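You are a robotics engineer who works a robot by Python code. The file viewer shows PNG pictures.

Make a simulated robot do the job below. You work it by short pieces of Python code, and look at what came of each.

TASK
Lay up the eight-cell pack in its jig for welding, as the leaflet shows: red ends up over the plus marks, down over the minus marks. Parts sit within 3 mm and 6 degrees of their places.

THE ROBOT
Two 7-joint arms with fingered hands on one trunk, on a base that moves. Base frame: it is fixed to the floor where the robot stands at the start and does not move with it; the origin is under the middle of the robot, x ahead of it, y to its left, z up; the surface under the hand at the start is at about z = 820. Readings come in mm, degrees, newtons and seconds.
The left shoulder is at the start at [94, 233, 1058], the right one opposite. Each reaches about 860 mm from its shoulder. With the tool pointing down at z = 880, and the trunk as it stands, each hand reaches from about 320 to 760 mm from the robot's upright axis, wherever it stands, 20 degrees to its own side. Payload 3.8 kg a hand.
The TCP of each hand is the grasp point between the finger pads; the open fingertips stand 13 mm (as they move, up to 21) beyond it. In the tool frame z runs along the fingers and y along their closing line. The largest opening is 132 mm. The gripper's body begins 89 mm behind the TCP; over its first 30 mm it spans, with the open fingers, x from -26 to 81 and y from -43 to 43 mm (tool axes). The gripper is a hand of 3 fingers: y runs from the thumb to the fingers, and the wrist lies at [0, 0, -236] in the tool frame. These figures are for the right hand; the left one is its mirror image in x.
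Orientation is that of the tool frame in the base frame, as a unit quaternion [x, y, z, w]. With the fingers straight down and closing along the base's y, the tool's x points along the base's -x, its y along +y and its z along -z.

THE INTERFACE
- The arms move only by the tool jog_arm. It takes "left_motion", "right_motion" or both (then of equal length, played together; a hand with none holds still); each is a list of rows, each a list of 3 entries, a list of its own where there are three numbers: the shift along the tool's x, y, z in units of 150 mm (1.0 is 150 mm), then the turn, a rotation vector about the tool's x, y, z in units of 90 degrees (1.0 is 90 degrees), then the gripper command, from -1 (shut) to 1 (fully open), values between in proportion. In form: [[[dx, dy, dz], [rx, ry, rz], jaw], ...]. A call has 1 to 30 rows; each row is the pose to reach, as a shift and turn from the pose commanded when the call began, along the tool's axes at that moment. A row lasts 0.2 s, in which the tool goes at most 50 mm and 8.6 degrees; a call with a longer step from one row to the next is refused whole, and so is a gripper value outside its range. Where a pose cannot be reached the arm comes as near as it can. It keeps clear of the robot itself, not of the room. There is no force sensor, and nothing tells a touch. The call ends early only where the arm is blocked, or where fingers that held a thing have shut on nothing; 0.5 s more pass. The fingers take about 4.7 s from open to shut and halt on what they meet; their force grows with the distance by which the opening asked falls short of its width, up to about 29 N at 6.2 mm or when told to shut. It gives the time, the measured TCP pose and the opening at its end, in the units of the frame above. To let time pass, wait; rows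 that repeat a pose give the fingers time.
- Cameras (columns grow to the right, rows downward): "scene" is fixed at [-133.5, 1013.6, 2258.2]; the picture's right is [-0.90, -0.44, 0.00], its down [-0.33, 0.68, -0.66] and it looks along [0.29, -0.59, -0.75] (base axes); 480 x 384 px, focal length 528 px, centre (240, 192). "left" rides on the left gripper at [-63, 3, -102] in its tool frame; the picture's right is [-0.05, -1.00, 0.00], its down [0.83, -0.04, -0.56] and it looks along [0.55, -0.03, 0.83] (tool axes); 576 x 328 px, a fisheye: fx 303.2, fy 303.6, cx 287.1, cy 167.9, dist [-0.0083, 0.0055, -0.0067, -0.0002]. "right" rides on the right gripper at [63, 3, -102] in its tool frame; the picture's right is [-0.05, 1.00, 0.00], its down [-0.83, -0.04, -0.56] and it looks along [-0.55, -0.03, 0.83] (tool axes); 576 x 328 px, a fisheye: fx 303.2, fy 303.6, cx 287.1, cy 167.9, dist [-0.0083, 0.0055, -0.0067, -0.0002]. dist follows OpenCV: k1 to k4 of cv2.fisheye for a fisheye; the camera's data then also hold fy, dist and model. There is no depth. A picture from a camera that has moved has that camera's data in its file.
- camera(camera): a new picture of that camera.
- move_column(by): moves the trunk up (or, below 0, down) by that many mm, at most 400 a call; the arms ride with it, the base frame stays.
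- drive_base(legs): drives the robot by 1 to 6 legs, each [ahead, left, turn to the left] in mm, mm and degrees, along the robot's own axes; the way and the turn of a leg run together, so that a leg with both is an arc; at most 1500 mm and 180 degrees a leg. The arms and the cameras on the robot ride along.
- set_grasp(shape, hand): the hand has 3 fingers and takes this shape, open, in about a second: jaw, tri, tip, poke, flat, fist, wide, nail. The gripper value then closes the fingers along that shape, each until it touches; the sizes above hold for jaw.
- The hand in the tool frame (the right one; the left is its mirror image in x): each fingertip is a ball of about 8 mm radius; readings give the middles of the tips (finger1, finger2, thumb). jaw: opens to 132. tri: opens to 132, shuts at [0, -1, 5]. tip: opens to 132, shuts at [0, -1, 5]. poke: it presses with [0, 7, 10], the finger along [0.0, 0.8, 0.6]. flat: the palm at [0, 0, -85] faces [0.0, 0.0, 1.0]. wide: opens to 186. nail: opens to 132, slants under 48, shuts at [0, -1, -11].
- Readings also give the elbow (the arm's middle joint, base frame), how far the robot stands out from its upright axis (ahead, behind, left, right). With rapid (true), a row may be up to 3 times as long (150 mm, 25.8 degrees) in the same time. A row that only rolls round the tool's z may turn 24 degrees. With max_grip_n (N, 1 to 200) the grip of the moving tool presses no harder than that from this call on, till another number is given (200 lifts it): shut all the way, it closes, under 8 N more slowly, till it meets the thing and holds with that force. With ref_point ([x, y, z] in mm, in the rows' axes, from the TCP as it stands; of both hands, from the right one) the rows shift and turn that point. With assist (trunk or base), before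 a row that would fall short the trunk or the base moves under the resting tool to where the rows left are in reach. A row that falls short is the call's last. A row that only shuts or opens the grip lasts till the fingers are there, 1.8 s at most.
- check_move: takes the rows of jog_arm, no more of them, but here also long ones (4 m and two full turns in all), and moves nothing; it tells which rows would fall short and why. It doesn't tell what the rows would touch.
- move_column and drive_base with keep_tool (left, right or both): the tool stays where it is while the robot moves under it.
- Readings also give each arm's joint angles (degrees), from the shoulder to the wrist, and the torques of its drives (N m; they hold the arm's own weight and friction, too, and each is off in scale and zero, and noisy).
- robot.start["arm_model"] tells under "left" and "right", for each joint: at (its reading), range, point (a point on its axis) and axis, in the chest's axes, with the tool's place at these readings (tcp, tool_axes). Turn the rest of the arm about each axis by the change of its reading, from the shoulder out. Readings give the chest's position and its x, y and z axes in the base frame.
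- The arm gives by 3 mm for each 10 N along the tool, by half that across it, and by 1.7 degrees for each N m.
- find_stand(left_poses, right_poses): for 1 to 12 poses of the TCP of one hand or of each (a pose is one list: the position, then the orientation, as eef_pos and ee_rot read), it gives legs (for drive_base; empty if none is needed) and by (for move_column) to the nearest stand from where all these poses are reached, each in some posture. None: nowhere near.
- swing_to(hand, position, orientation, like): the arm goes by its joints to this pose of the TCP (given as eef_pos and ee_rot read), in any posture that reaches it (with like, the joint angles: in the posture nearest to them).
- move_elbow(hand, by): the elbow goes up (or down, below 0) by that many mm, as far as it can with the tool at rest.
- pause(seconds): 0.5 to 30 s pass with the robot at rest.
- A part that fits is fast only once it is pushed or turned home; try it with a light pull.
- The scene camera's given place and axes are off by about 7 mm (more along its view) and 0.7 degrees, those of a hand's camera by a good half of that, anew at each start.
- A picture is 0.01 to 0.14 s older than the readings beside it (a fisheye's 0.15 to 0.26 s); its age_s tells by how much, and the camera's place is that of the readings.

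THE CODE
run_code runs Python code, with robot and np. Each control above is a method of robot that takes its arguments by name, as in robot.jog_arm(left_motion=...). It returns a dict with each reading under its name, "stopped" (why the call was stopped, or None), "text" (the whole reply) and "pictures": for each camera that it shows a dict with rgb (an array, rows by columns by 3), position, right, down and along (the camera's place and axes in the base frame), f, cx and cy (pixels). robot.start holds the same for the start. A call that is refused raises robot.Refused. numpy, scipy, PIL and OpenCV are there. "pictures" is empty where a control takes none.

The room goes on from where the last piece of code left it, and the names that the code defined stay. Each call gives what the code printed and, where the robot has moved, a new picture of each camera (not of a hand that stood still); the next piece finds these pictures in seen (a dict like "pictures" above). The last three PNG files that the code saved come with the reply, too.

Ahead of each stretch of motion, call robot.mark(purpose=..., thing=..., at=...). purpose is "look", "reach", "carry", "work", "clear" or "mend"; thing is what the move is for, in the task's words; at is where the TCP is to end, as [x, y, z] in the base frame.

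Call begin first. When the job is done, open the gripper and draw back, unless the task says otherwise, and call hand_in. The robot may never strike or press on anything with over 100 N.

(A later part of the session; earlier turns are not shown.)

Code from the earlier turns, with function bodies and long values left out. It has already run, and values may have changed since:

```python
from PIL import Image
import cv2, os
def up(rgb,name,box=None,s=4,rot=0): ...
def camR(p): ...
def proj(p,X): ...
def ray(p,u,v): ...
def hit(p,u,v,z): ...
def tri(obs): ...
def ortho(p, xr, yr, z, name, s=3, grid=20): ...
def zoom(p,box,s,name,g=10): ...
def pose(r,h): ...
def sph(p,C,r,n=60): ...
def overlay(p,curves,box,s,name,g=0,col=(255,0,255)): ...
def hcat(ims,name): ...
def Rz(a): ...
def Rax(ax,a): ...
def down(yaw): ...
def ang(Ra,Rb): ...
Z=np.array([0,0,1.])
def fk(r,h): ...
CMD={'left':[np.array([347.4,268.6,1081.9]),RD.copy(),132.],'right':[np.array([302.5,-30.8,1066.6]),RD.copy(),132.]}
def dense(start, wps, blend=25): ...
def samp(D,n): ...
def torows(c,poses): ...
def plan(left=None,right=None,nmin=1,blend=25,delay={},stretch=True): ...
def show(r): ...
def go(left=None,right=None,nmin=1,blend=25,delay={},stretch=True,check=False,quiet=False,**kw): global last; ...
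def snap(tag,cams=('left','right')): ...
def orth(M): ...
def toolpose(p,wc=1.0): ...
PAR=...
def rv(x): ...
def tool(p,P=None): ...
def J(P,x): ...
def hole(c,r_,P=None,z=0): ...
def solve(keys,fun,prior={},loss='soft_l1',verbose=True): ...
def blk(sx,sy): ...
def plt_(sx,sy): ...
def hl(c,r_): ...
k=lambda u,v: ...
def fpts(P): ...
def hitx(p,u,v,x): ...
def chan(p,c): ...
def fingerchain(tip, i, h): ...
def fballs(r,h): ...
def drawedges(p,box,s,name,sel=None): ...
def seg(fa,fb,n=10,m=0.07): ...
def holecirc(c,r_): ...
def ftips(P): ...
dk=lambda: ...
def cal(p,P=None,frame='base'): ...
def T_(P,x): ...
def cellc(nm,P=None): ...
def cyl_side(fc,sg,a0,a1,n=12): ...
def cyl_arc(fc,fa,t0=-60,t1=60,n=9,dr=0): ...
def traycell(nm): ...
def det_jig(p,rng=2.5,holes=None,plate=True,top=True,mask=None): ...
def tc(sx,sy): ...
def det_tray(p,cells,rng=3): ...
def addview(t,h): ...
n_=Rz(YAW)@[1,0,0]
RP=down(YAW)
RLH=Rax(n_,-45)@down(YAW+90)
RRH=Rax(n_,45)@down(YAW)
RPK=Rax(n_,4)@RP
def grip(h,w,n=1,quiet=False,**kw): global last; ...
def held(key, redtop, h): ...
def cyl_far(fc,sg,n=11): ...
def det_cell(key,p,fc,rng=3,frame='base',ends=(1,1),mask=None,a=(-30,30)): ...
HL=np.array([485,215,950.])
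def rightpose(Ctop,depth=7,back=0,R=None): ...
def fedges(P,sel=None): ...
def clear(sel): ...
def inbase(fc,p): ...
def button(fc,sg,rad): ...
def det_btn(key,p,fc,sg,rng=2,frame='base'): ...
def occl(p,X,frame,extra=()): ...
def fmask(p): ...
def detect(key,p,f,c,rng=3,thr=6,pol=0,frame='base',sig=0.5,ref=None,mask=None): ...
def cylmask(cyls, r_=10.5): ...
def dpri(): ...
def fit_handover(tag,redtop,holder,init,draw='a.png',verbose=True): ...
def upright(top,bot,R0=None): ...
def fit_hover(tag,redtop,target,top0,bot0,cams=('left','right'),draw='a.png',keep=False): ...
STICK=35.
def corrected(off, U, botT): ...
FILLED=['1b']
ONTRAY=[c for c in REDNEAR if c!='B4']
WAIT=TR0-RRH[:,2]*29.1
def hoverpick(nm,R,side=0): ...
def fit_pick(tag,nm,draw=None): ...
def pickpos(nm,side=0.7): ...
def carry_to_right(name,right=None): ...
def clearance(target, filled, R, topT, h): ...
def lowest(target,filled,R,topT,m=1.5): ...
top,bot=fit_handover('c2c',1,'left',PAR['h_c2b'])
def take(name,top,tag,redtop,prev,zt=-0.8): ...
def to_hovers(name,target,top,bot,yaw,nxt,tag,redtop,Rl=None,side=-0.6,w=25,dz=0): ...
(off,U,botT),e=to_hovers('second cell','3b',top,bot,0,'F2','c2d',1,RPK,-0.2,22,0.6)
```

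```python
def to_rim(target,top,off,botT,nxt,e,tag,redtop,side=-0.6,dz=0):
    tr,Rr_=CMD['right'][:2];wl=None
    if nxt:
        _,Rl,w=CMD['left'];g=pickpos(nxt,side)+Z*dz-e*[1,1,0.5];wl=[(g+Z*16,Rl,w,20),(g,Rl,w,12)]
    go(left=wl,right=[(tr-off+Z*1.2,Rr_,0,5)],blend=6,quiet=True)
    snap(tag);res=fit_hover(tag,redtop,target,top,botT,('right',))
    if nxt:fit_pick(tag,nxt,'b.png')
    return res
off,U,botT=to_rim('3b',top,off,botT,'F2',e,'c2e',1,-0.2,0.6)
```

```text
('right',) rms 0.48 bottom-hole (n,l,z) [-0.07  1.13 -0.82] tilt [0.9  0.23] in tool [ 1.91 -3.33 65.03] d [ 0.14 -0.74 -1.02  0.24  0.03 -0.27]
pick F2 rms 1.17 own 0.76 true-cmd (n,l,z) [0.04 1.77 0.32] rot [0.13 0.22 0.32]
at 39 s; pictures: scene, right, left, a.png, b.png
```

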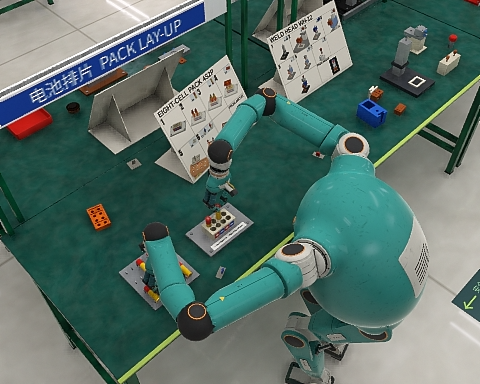

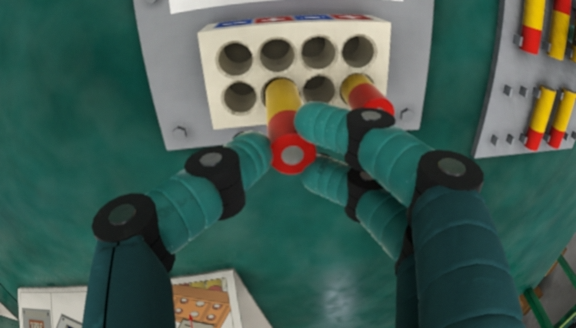

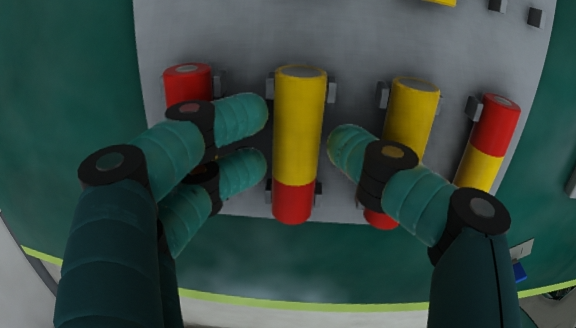

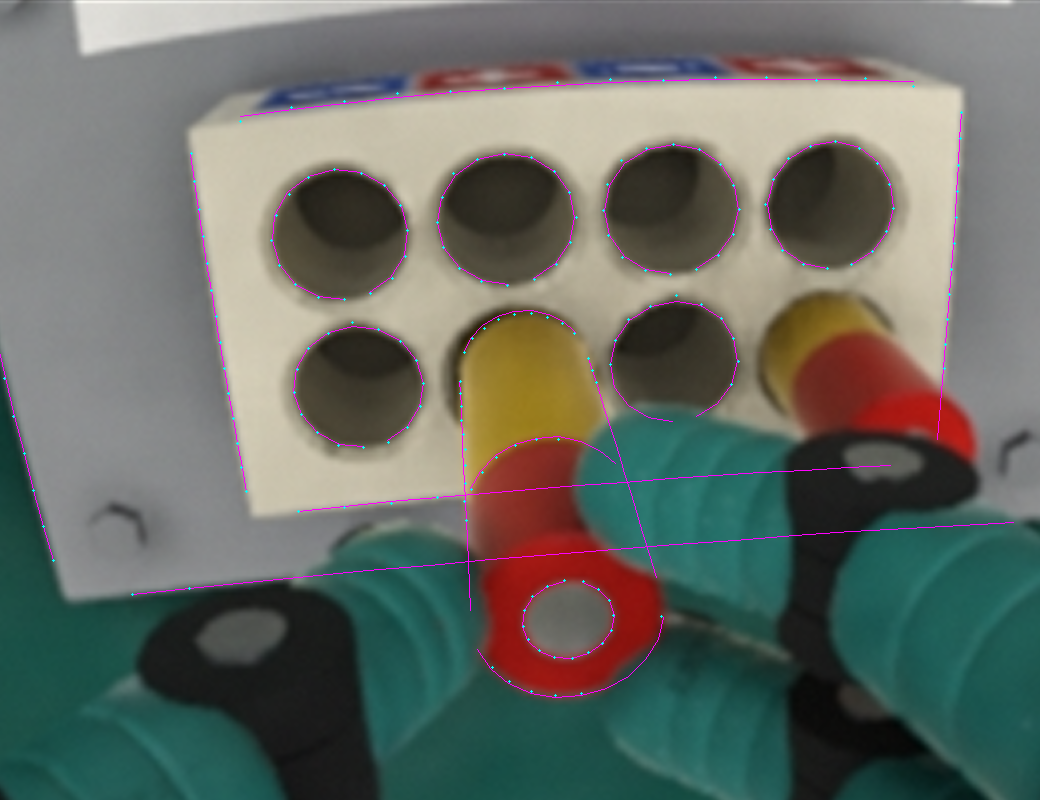

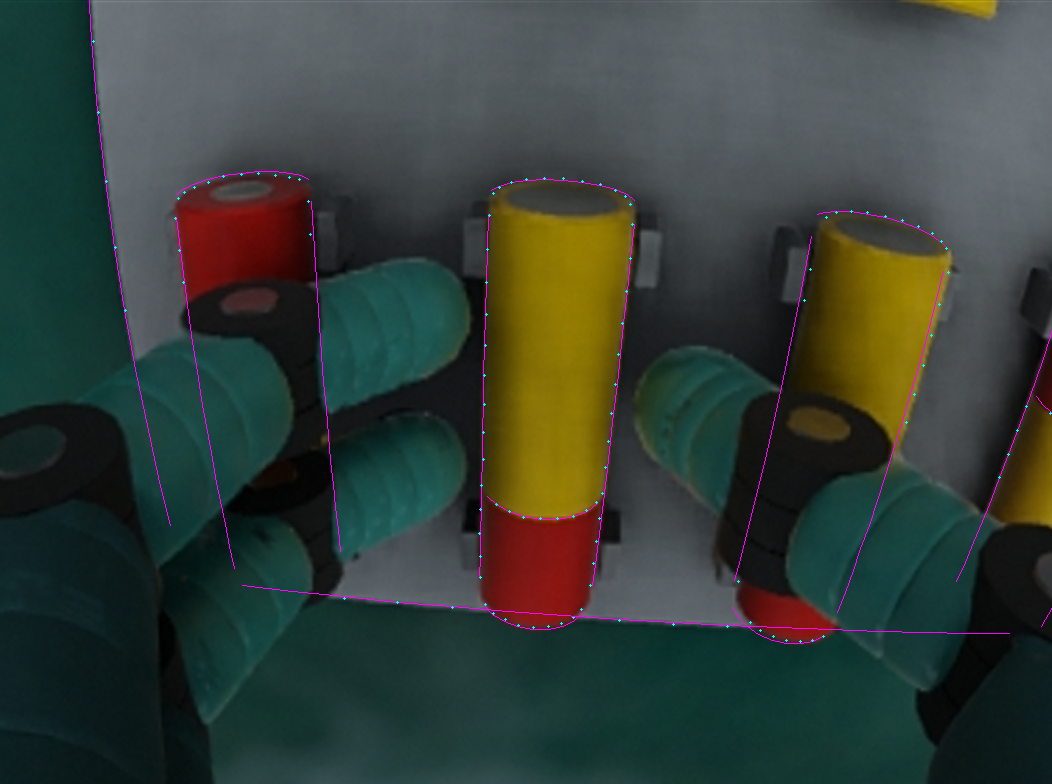

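```python
def insert(target,top,off,U,tag,closeleft=True,h=None):
    tr,Rr_=CMD['right'][:2]
    if h is None:h=max(lowest(target,FILLED,Rr_,top),0.7)
    topoff=(off+65*U)*[1,1,0];d=off[2]+30-h
    wr=[(tr-off*[.8,.8,0]-Z*0.6,Rr_,0,3),(tr-off*[.8,.8,0]-Z*(off[2]+5),Rr_,0,4),(tr-topoff*0.9-Z*d,Rr_,0,8)]
    wl=[(CMD['left'][0],CMD['left'][1],0)] if closeleft else None
    r=go(left=wl,right=wr,blend=1);print('release height',h)
    return snap(tag)
def release(name,tag,w=22):
    robot.mark(purpose='clear',thing=name,at=(CMD['right'][0]+Z*40).tolist())
    grip('right',w,quiet=True);return snap(tag)
o=insert('3b',top,off,U,'c2f')
hcat([zoom(o['right'],(180,20,420,220),4,None,0),zoom(o['left'],(220,40,380,240),4,None,0)],'a.png')
```

```text
left [484.4 345.3 845.1] err [0.6 1.3 1. ] [-0.17 -0.07  0.18] w 15.3 [[-12.0, 14.7, 4.7], [11.9, 15.9, 5.0], [0.1, -15.2, 2.7]] q [96.1, 91.4, -62.5, 111.5, -86.0, 88.7, -65.5]
right [431.7  50.3 902.2] err [-1.4  0.6  1.8] [-0.12  0.12  0.07] w 9.6 [[12.4, 11.1, 4.9], [-12.3, 12.4, 4.8], [-0.3, -13.6, 4.8]] q [127.2, 38.6, -74.1, 103.3, 99.6, -88.0, 23.4]
t 40.4 stopped None chest [47.6, -0.3, 1047.4]
release height 0.7
at 40 s; pictures: scene, right, left, a.png
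```

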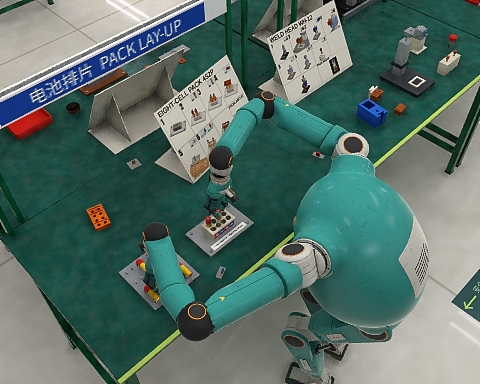

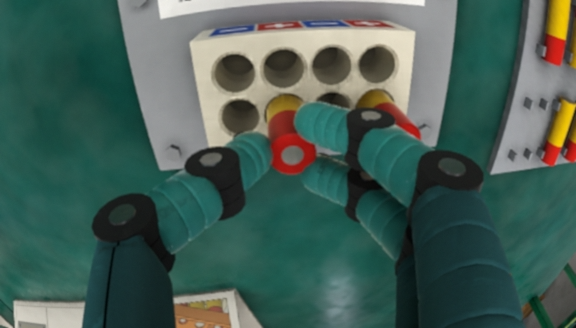

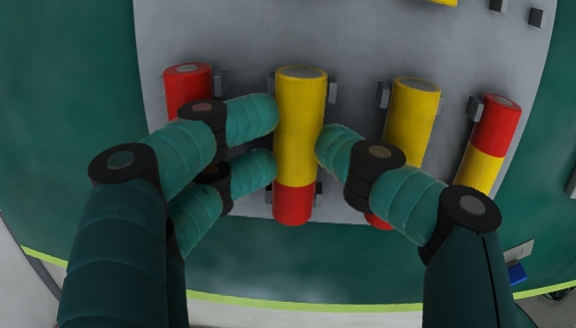

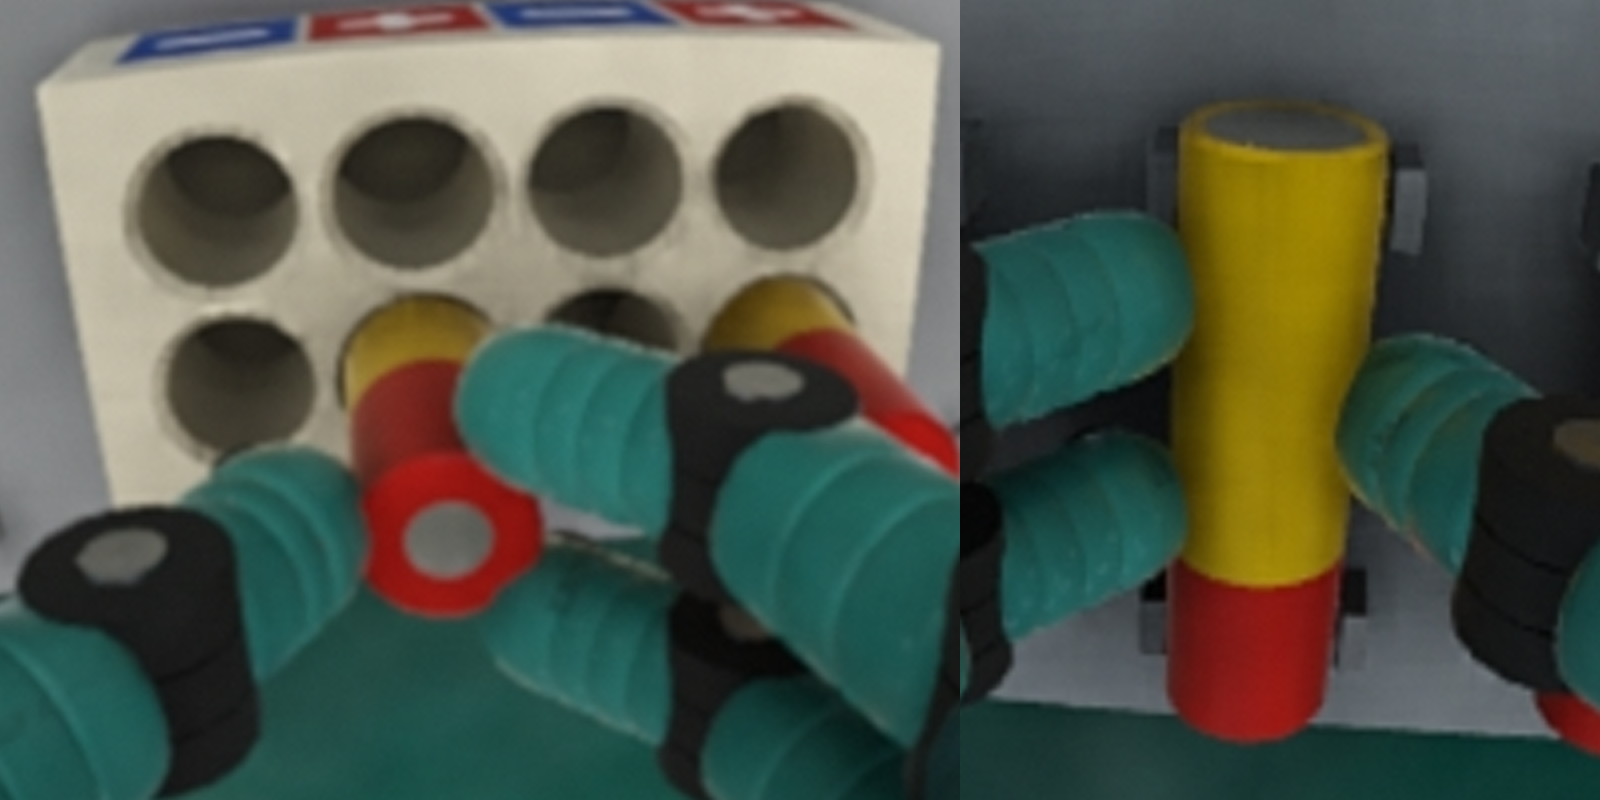

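```python
def meet(name,tag,redtop):
    tr,Rr_=CMD['right'][:2]
    carry_to_right(name,right=[(tr+Z*35,Rr_,22,25),(WAIT,RRH,22)])
    snap(tag);return fit_handover(tag,redtop,'left',[6.8,-1.2,5.4,-1,-1.5])
def take(name,top,tag,redtop,prev,zt=-0.6):
    sh=top-np.array([0.3,1.2,zt]);assert np.abs(sh[:2]).max()<5 and 15<sh[2]<35
    t=CMD['right'][0]+RRH@sh
    robot.mark(purpose='reach',thing='top end of the '+name,at=t.tolist())
    go(right=[(t,RRH,22,14)],quiet=True)
    r=grip('right',0,quiet=True);print('right width',r['right_grip_width'],r['right_fingertips'])
    assert 5.5<r['right_grip_width']<15
    r=grip('left',25,quiet=True)
    snap(tag);return fit_handover(tag,redtop,'left',PAR['h_'+prev],draw='c.png')
o=release('second cell','c2g');FILLED.append('3b');ONTRAY.remove('F2')
top,bot=meet('third cell','c3b',1)
```

```text
left [484.8 214.6 949.3] err [-0.2 -0.4 -0.7] [-0.09  0.07  0.05] w 15.3 [[-12.0, 14.7, 4.7], [11.9, 15.9, 5.0], [0.1, -15.2, 2.7]] q [101.6, 85.8, -62.4, 91.9, -38.4, 85.3, 11.1]
right [469.4 166.5 993.4] err [1.4 0.5 0.3] [ 0.05 -0.02 -0.1 ] w 22.7 [[11.5, 19.1, 4.7], [-11.8, 18.6, 5.6], [0.0, -20.2, 3.8]] q [123.1, 41.5, -64.7, 108.0, 80.9, -59.1, 30.1]
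t 44.9 stopped None chest [47.6, 1.2, 1045.2]
rms 0.88 [ 5.16 -1.03  6.47  0.19  1.84] in right: top [ 2.94 -3.96 28.61] bottom [ 1.85 -1.4  93.55]
at 45 s; pictures: scene, right, left, a.png
```

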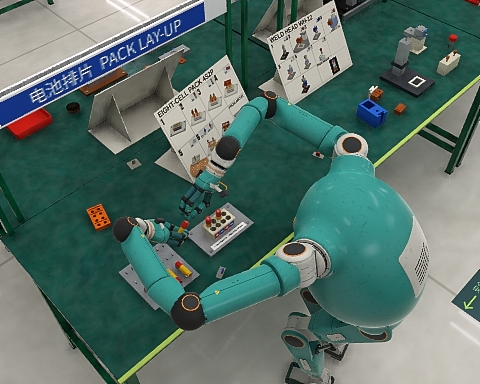

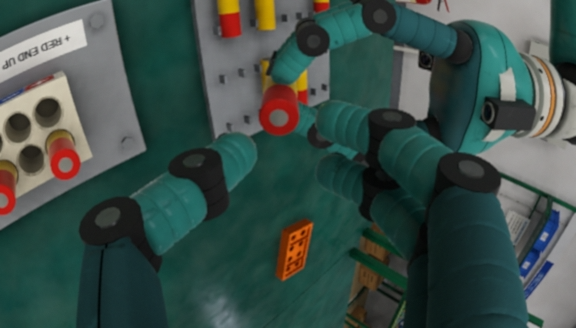

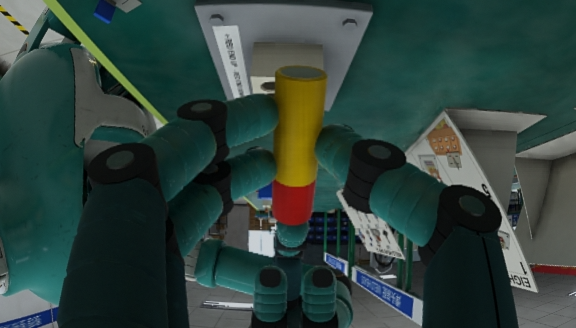

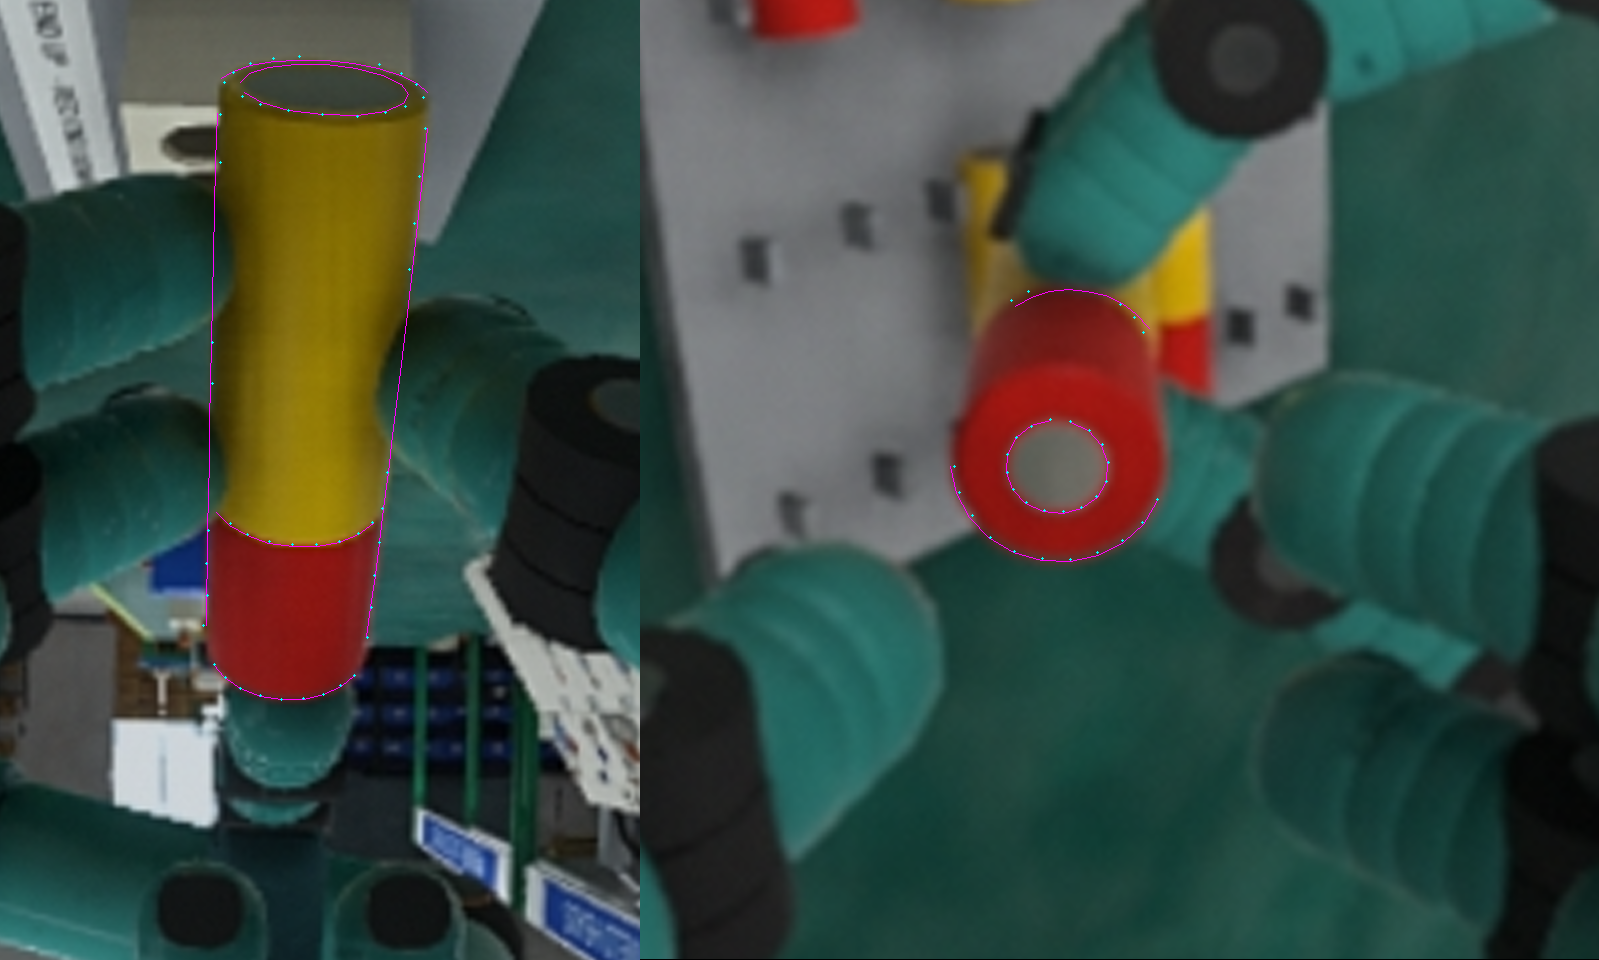

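```python
def take(name,top,tag,redtop,prev,zt=-0.6):
    sh=top-np.array([0.3,1.4,zt]);assert np.abs(sh[:2]).max()<8 and 20<sh[2]<36
    t0=CMD['right'][0];t=t0+RRH@sh
    robot.mark(purpose='reach',thing='top end of the '+name,at=t.tolist())
    go(right=[(t0+RRH@np.r_[sh[:2],sh[2]-15],RRH,22,14),(t,RRH,22,14)],quiet=True,blend=6)
    snap(tag+'0');tp,bt=fit_handover(tag+'0',redtop,'left',PAR['h_'+prev],draw='b.png')
    assert abs(tp[0]-.5)<2.2 and abs(tp[1]-1.8)<2.5 and -5.5<tp[2]<1.6,'not centred'
    r=grip('right',0,quiet=True);print('right width',r['right_grip_width'],r['right_fingertips'])
    assert 5.5<r['right_grip_width']<15
    r=grip('left',25,quiet=True)
    snap(tag);return fit_handover(tag,redtop,'left',PAR['h_'+prev],draw='c.png')
top,bot=take('third cell',top,'c3c',1,'c3b')
```

```text
rms 1.02 [ 5.11 -0.96  6.47  0.28  2.14] in right: top [-0.41  2.04 -0.07] bottom [-1.61  4.93 64.86]
right width 9.1 [[12.5, 12.9, 5.4], [-12.1, 14.2, 5.8], [-0.6, -12.6, 4.3]]
rms 0.91 [ 5.12 -0.67  8.01 -0.04  0.37] in right: top [-0.67  2.25 -3.23] bottom [-1.17  3.31 61.76]
at 49 s; pictures: scene, right, left, b.png, c.png
```

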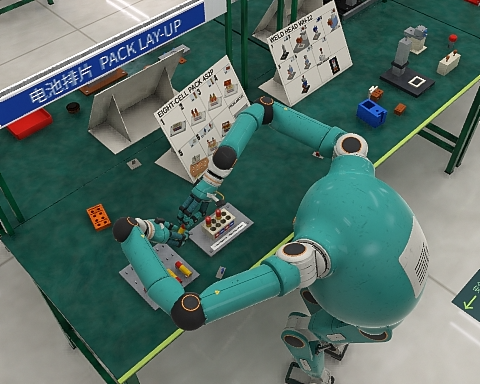

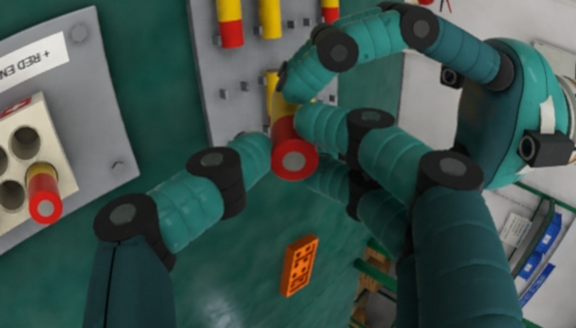

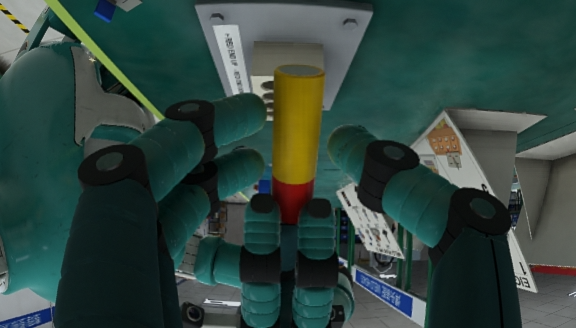

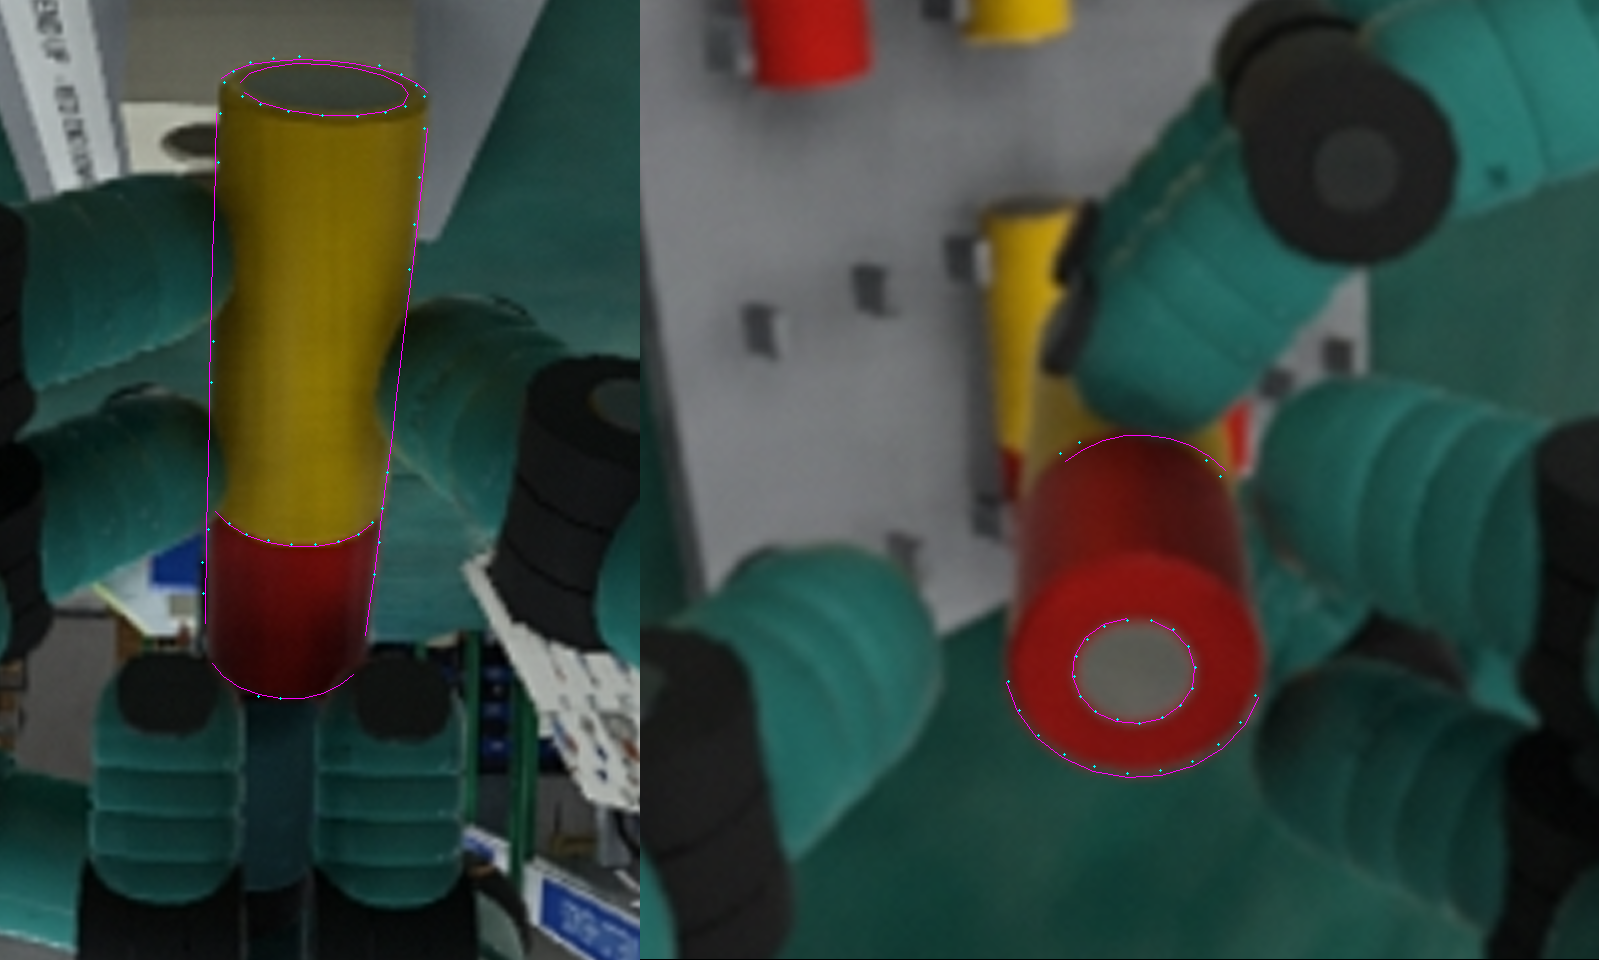

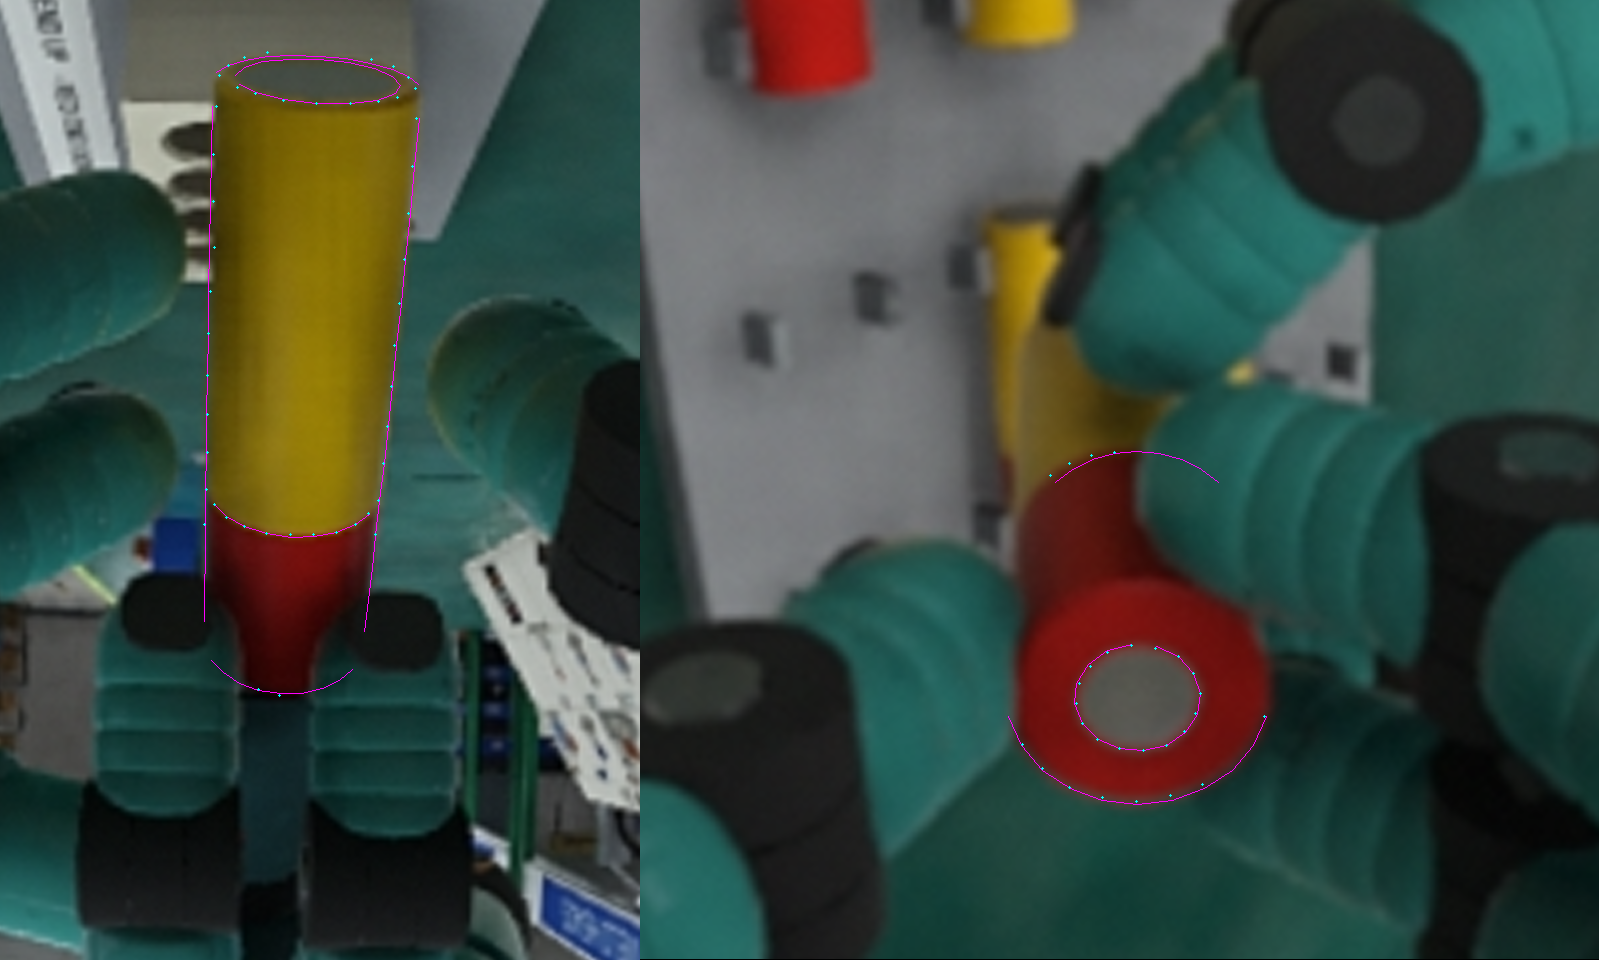

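```python
def to_hovers(name,target,top,bot,yaw,nxt,tag,redtop,Rl=None,side=-0.6,w=25,dz=0):
    botp=bot+[1.3,-1.6,0];RI=upright(top,botp,Rz(yaw)@RP);tI=hole(int(target[0]),target[1],z=5.5)-RI@botp
    robot.mark(purpose='carry',thing=name+(', red end up, to a plus hole' if redtop else ', red end down, to a minus hole'),at=(tI-Z*(35 if redtop else 20)).tolist())
    wl=[(HL-RLH[:,2]*34,RLH,25,22)]
    if nxt is not None:
        if isinstance(nxt,str):
            Rl=RP if Rl is None else Rl;hp=pickpos(nxt,side)+Z*(28+dz);wl+=[(hp+Z*32,Rl,w),(hp,Rl,w,25)]
        else: wl+=nxt
    hi=tI+Z*46
    go(left=wl,right=[(hi,RI,0),(tI+Z*30,RI,0,25),(tI,RI,0,18)],delay={'right':2},blend=10)
    snap(tag);res=fit_hover(tag,redtop,target,top,botp,('right',))
    e=fit_pick(tag,nxt,'b.png')[0] if isinstance(nxt,str) else None
    return res,e
(off,U,botT),e=to_hovers('third cell','3f',top,bot,25,'F3','c3d',1)
```

```text
left [471.7 307.2 873.8] err [1.7 1.  2.6] [0.02 0.11 0.31] w 25.1 [[-12.2, 20.2, 4.3], [11.5, 20.7, 4.6], [0.3, -21.1, 3.8]] q [99.0, 89.6, -59.9, 113.5, -80.4, 91.9, -61.0]
right [413.6  57.3 932.6] err [2.2 0.7 0.9] [-0.28  0.1   0.28] w 9.2 [[12.1, 10.7, 4.9], [-11.5, 13.9, 5.4], [-0.6, -12.6, 4.3]] q [131.3, 35.8, -72.5, 100.5, 105.1, -93.1, -0.2]
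t 52.2 stopped None chest [47.5, 0.6, 1047.6]
('right',) rms 0.9 bottom-hole (n,l,z) [ 0.82 -0.47  5.97] tilt [0.75 0.98] in tool [ 0.52  0.79 61.79] d [ 0.34 -0.79 -0.57  0.33  0.58 -0.07]
pick F3 rms 1.04 own 0.99 true-cmd (n,l,z) [0.64 2.34 0.67] rot [-0.27  0.69  0.62]
at 52 s; pictures: scene, right, left, a.png, b.png
```

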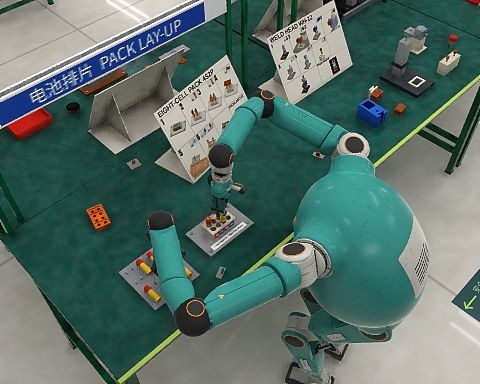

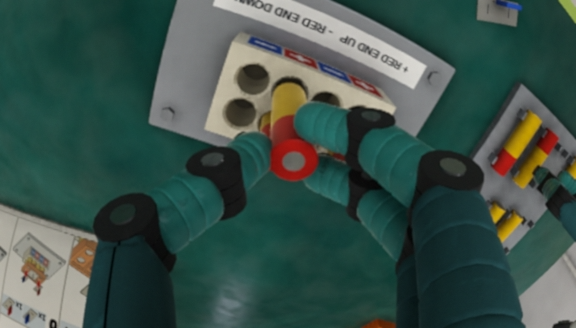

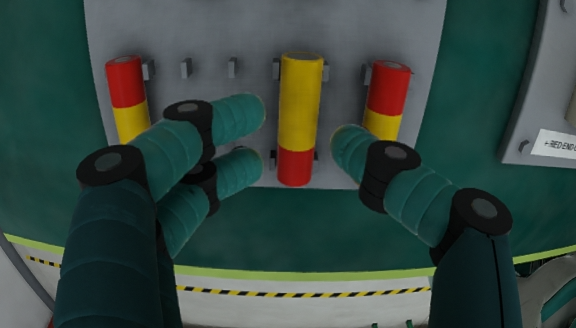

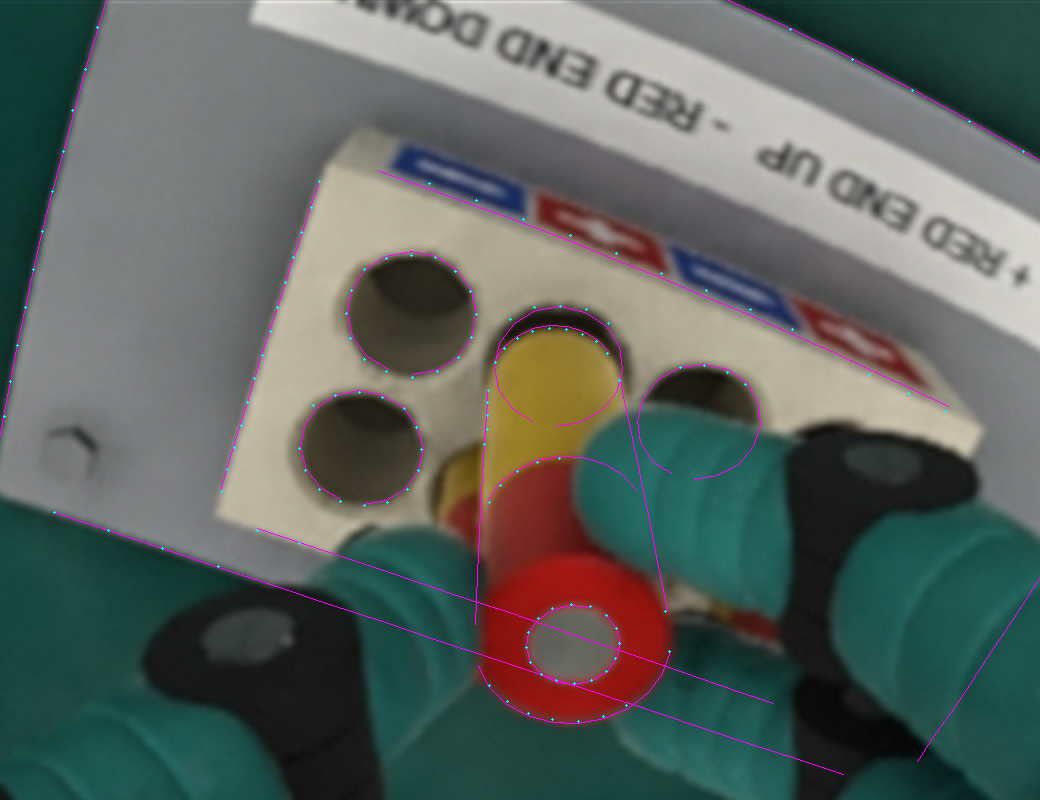

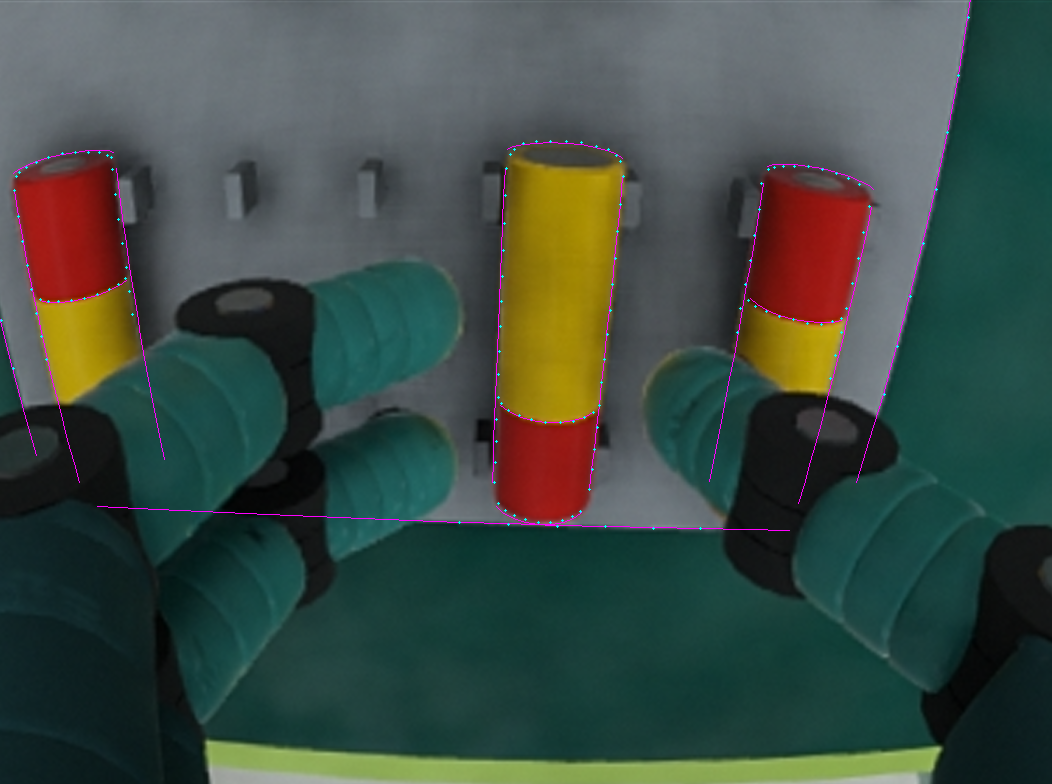

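```python
def place(target,top,off,botT,nxt,e,tg,redtop,side=-0.6,dz=0):
    off,U,botT=to_rim(target,top,off,botT,nxt,e,tg+'e',redtop,side,dz)
    globals().update(off=off,U=U,botT=botT)
    assert np.linalg.norm(off[:2])<1.9,'off centre'
    o=insert(target,top,off,U,tg+'f',closeleft=bool(nxt))
    hcat([zoom(o['right'],(180,20,420,220),4,None,0),zoom(o['left'],(220,40,380,240),4,None,0)],'c.png')
place('3f',top,off,botT,'F3',e,'c3',1)
```

```text
('right',) rms 0.6 bottom-hole (n,l,z) [-0.46 -0.32  0.04] tilt [0.05 0.94] in tool [ 0.33  0.71 61.82] d [-0.42 -0.73 -1.15  0.18  0.09 -0.11]
pick F3 rms 0.84 own 0.74 true-cmd (n,l,z) [ 0.33  1.45 -0.53] rot [-0.35  0.63  0.71]
left [469.  304.8 843.1] err [0.4 0.6 0.2] [0.02 0.11 0.31] w 16.0 [[-12.1, 17.2, 4.3], [11.8, 16.1, 5.4], [0.4, -14.6, 3.3]] q [95.8, 89.0, -61.0, 114.8, -83.1, 88.4, -60.0]
right [412.7  57.8 897.8] err [1.8 1.2 0.2] [-0.15 -0.12  0.28] w 9.3 [[12.1, 10.7, 4.9], [-11.5, 13.9, 5.4], [-0.6, -12.6, 4.3]] q [128.0, 35.1, -74.4, 102.4, 101.4, -90.6, 0.8]
t 54.6 stopped None chest [47.3, 0.7, 1047.6]
release height 0.7
at 55 s; pictures: scene, right, left, a.png, b.png, c.png
```

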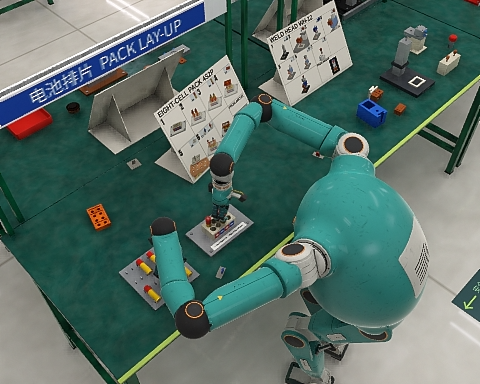

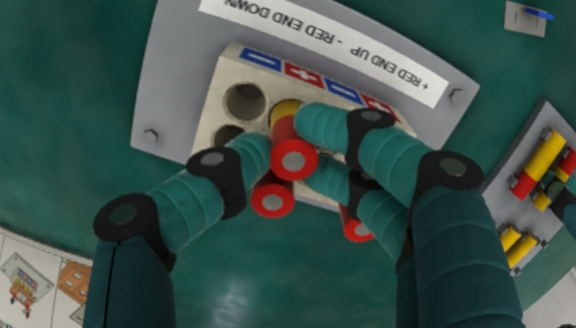

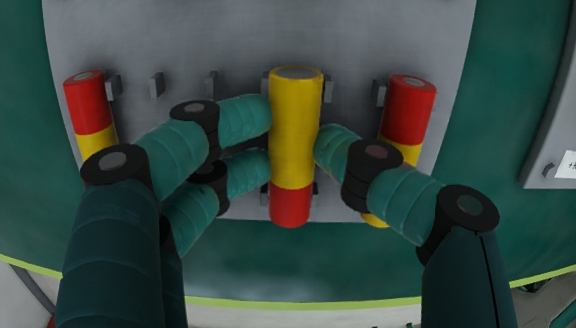

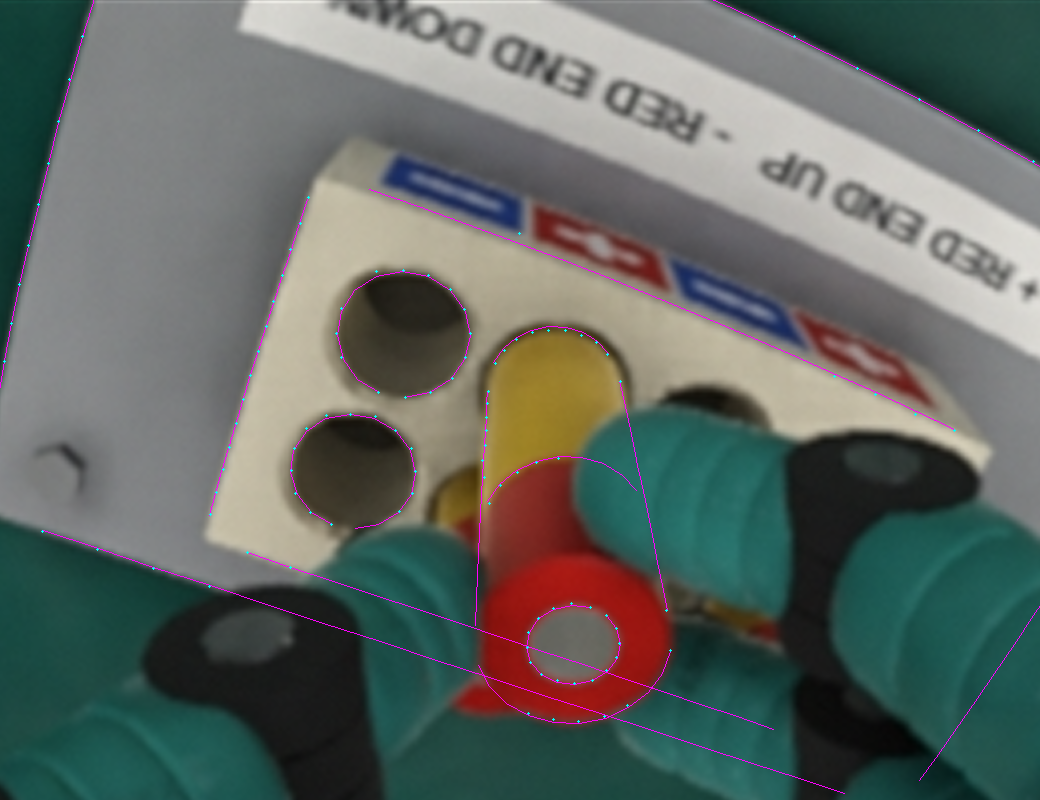

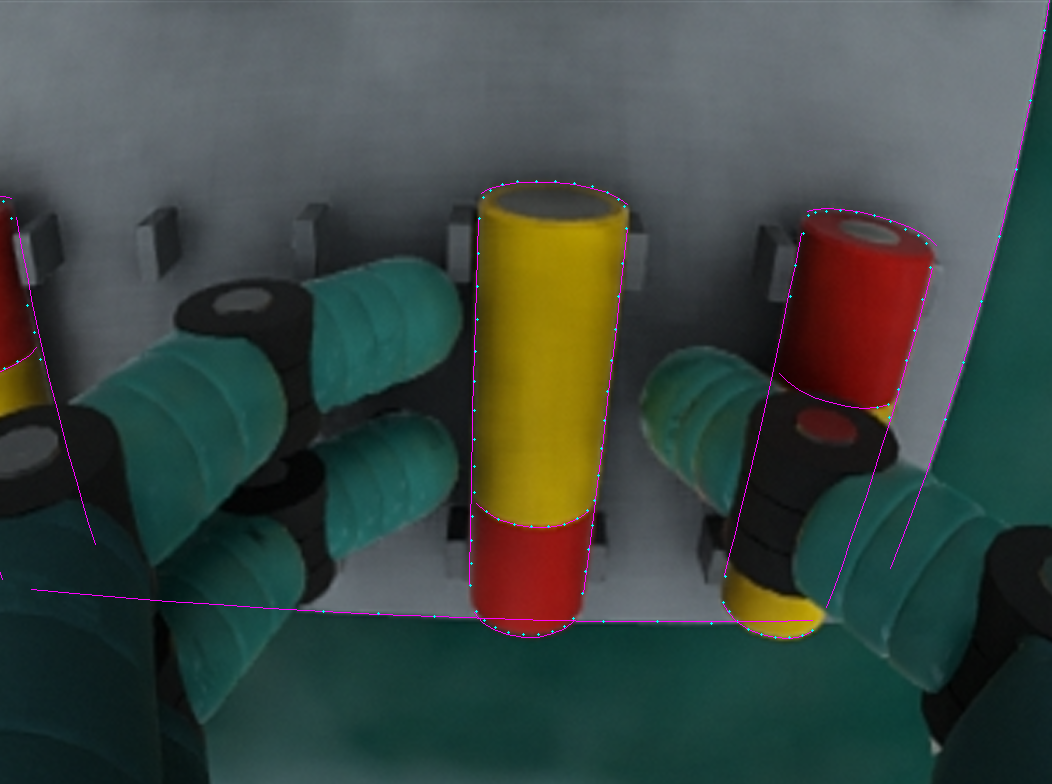

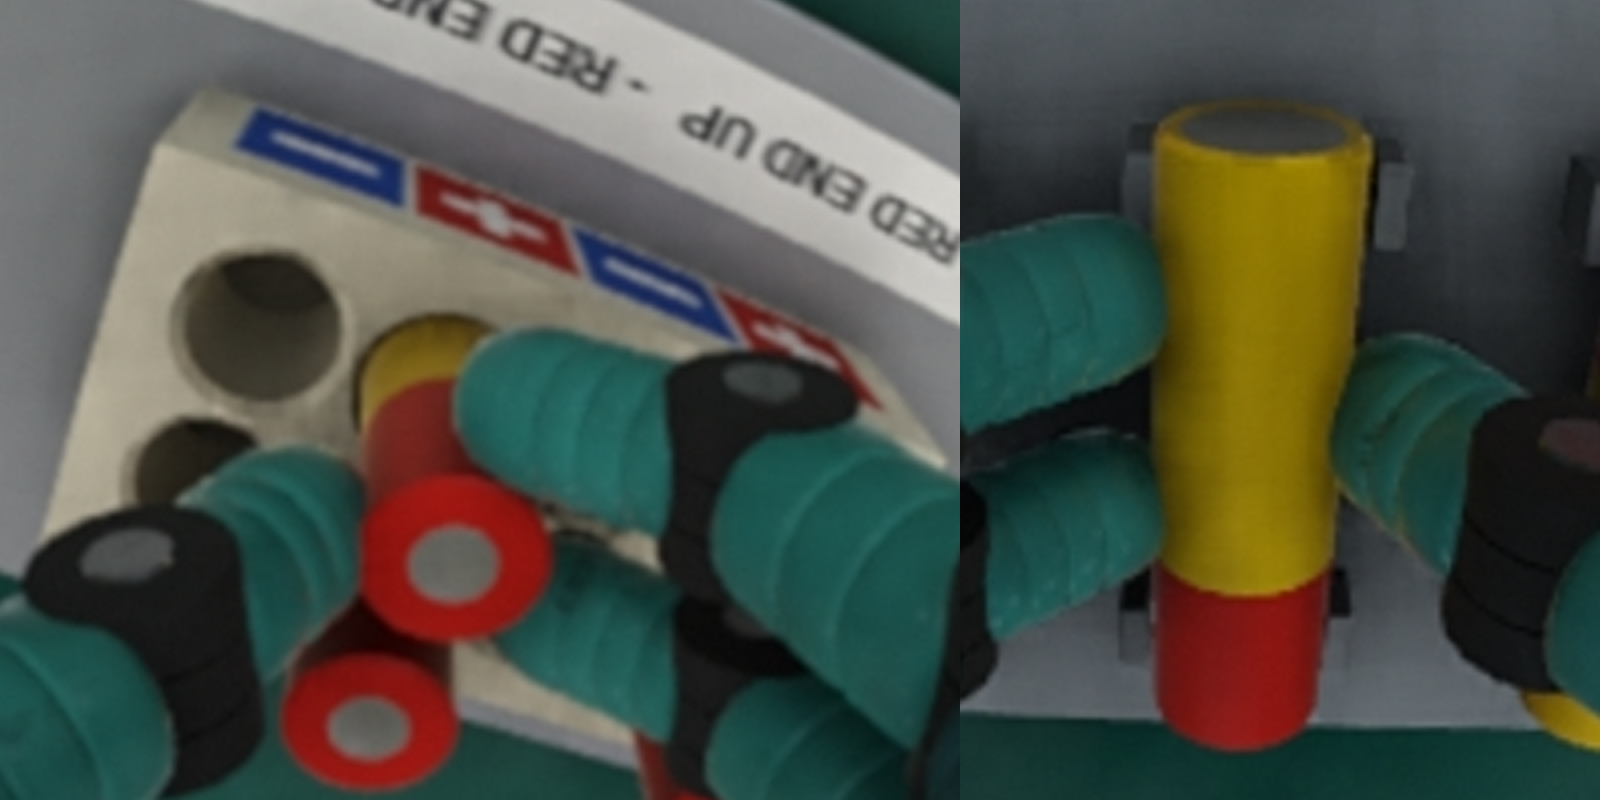

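```python
def small(names,hgt=420):
    ims=[Image.open(n).convert('RGB') for n in names]
    for n in('a.png','b.png','c.png'):
        if os.path.exists(n):os.remove(n)
    hcat([i.resize((int(i.width*hgt/i.height),hgt),Image.LANCZOS) for i in ims],'v.png')
o=release('third cell','c3g');FILLED.append('3f');ONTRAY.remove('F3')
top,bot=meet('fourth cell','c4b',1);small(['a.png'],560)
```

```text
left [484.6 215.4 950.8] err [-0.4  0.4  0.8] [ 0.06 -0.14  0.04] w 14.8 [[-11.9, 17.2, 4.9], [12.1, 16.5, 5.3], [0.4, -14.6, 3.3]] q [102.1, 85.9, -62.8, 91.8, -38.3, 85.3, 11.0]
right [468.1 167.  993.6] err [0.1 1.  0.5] [ 0.15 -0.03 -0.1 ] w 20.9 [[12.4, 20.1, 5.2], [-12.0, 19.6, 5.6], [-0.2, -20.0, 4.0]] q [123.0, 41.3, -64.7, 108.2, 80.4, -59.0, 30.7]
t 59.3 stopped None chest [48.1, -0.2, 1045.8]
rms 0.84 [ 4.82  0.28  4.75 -1.42  0.79] in right: top [ 1.29 -0.47 26.76] bottom [ 2.02  0.82 91.75]
at 59 s; pictures: scene, right, left, v.png
```

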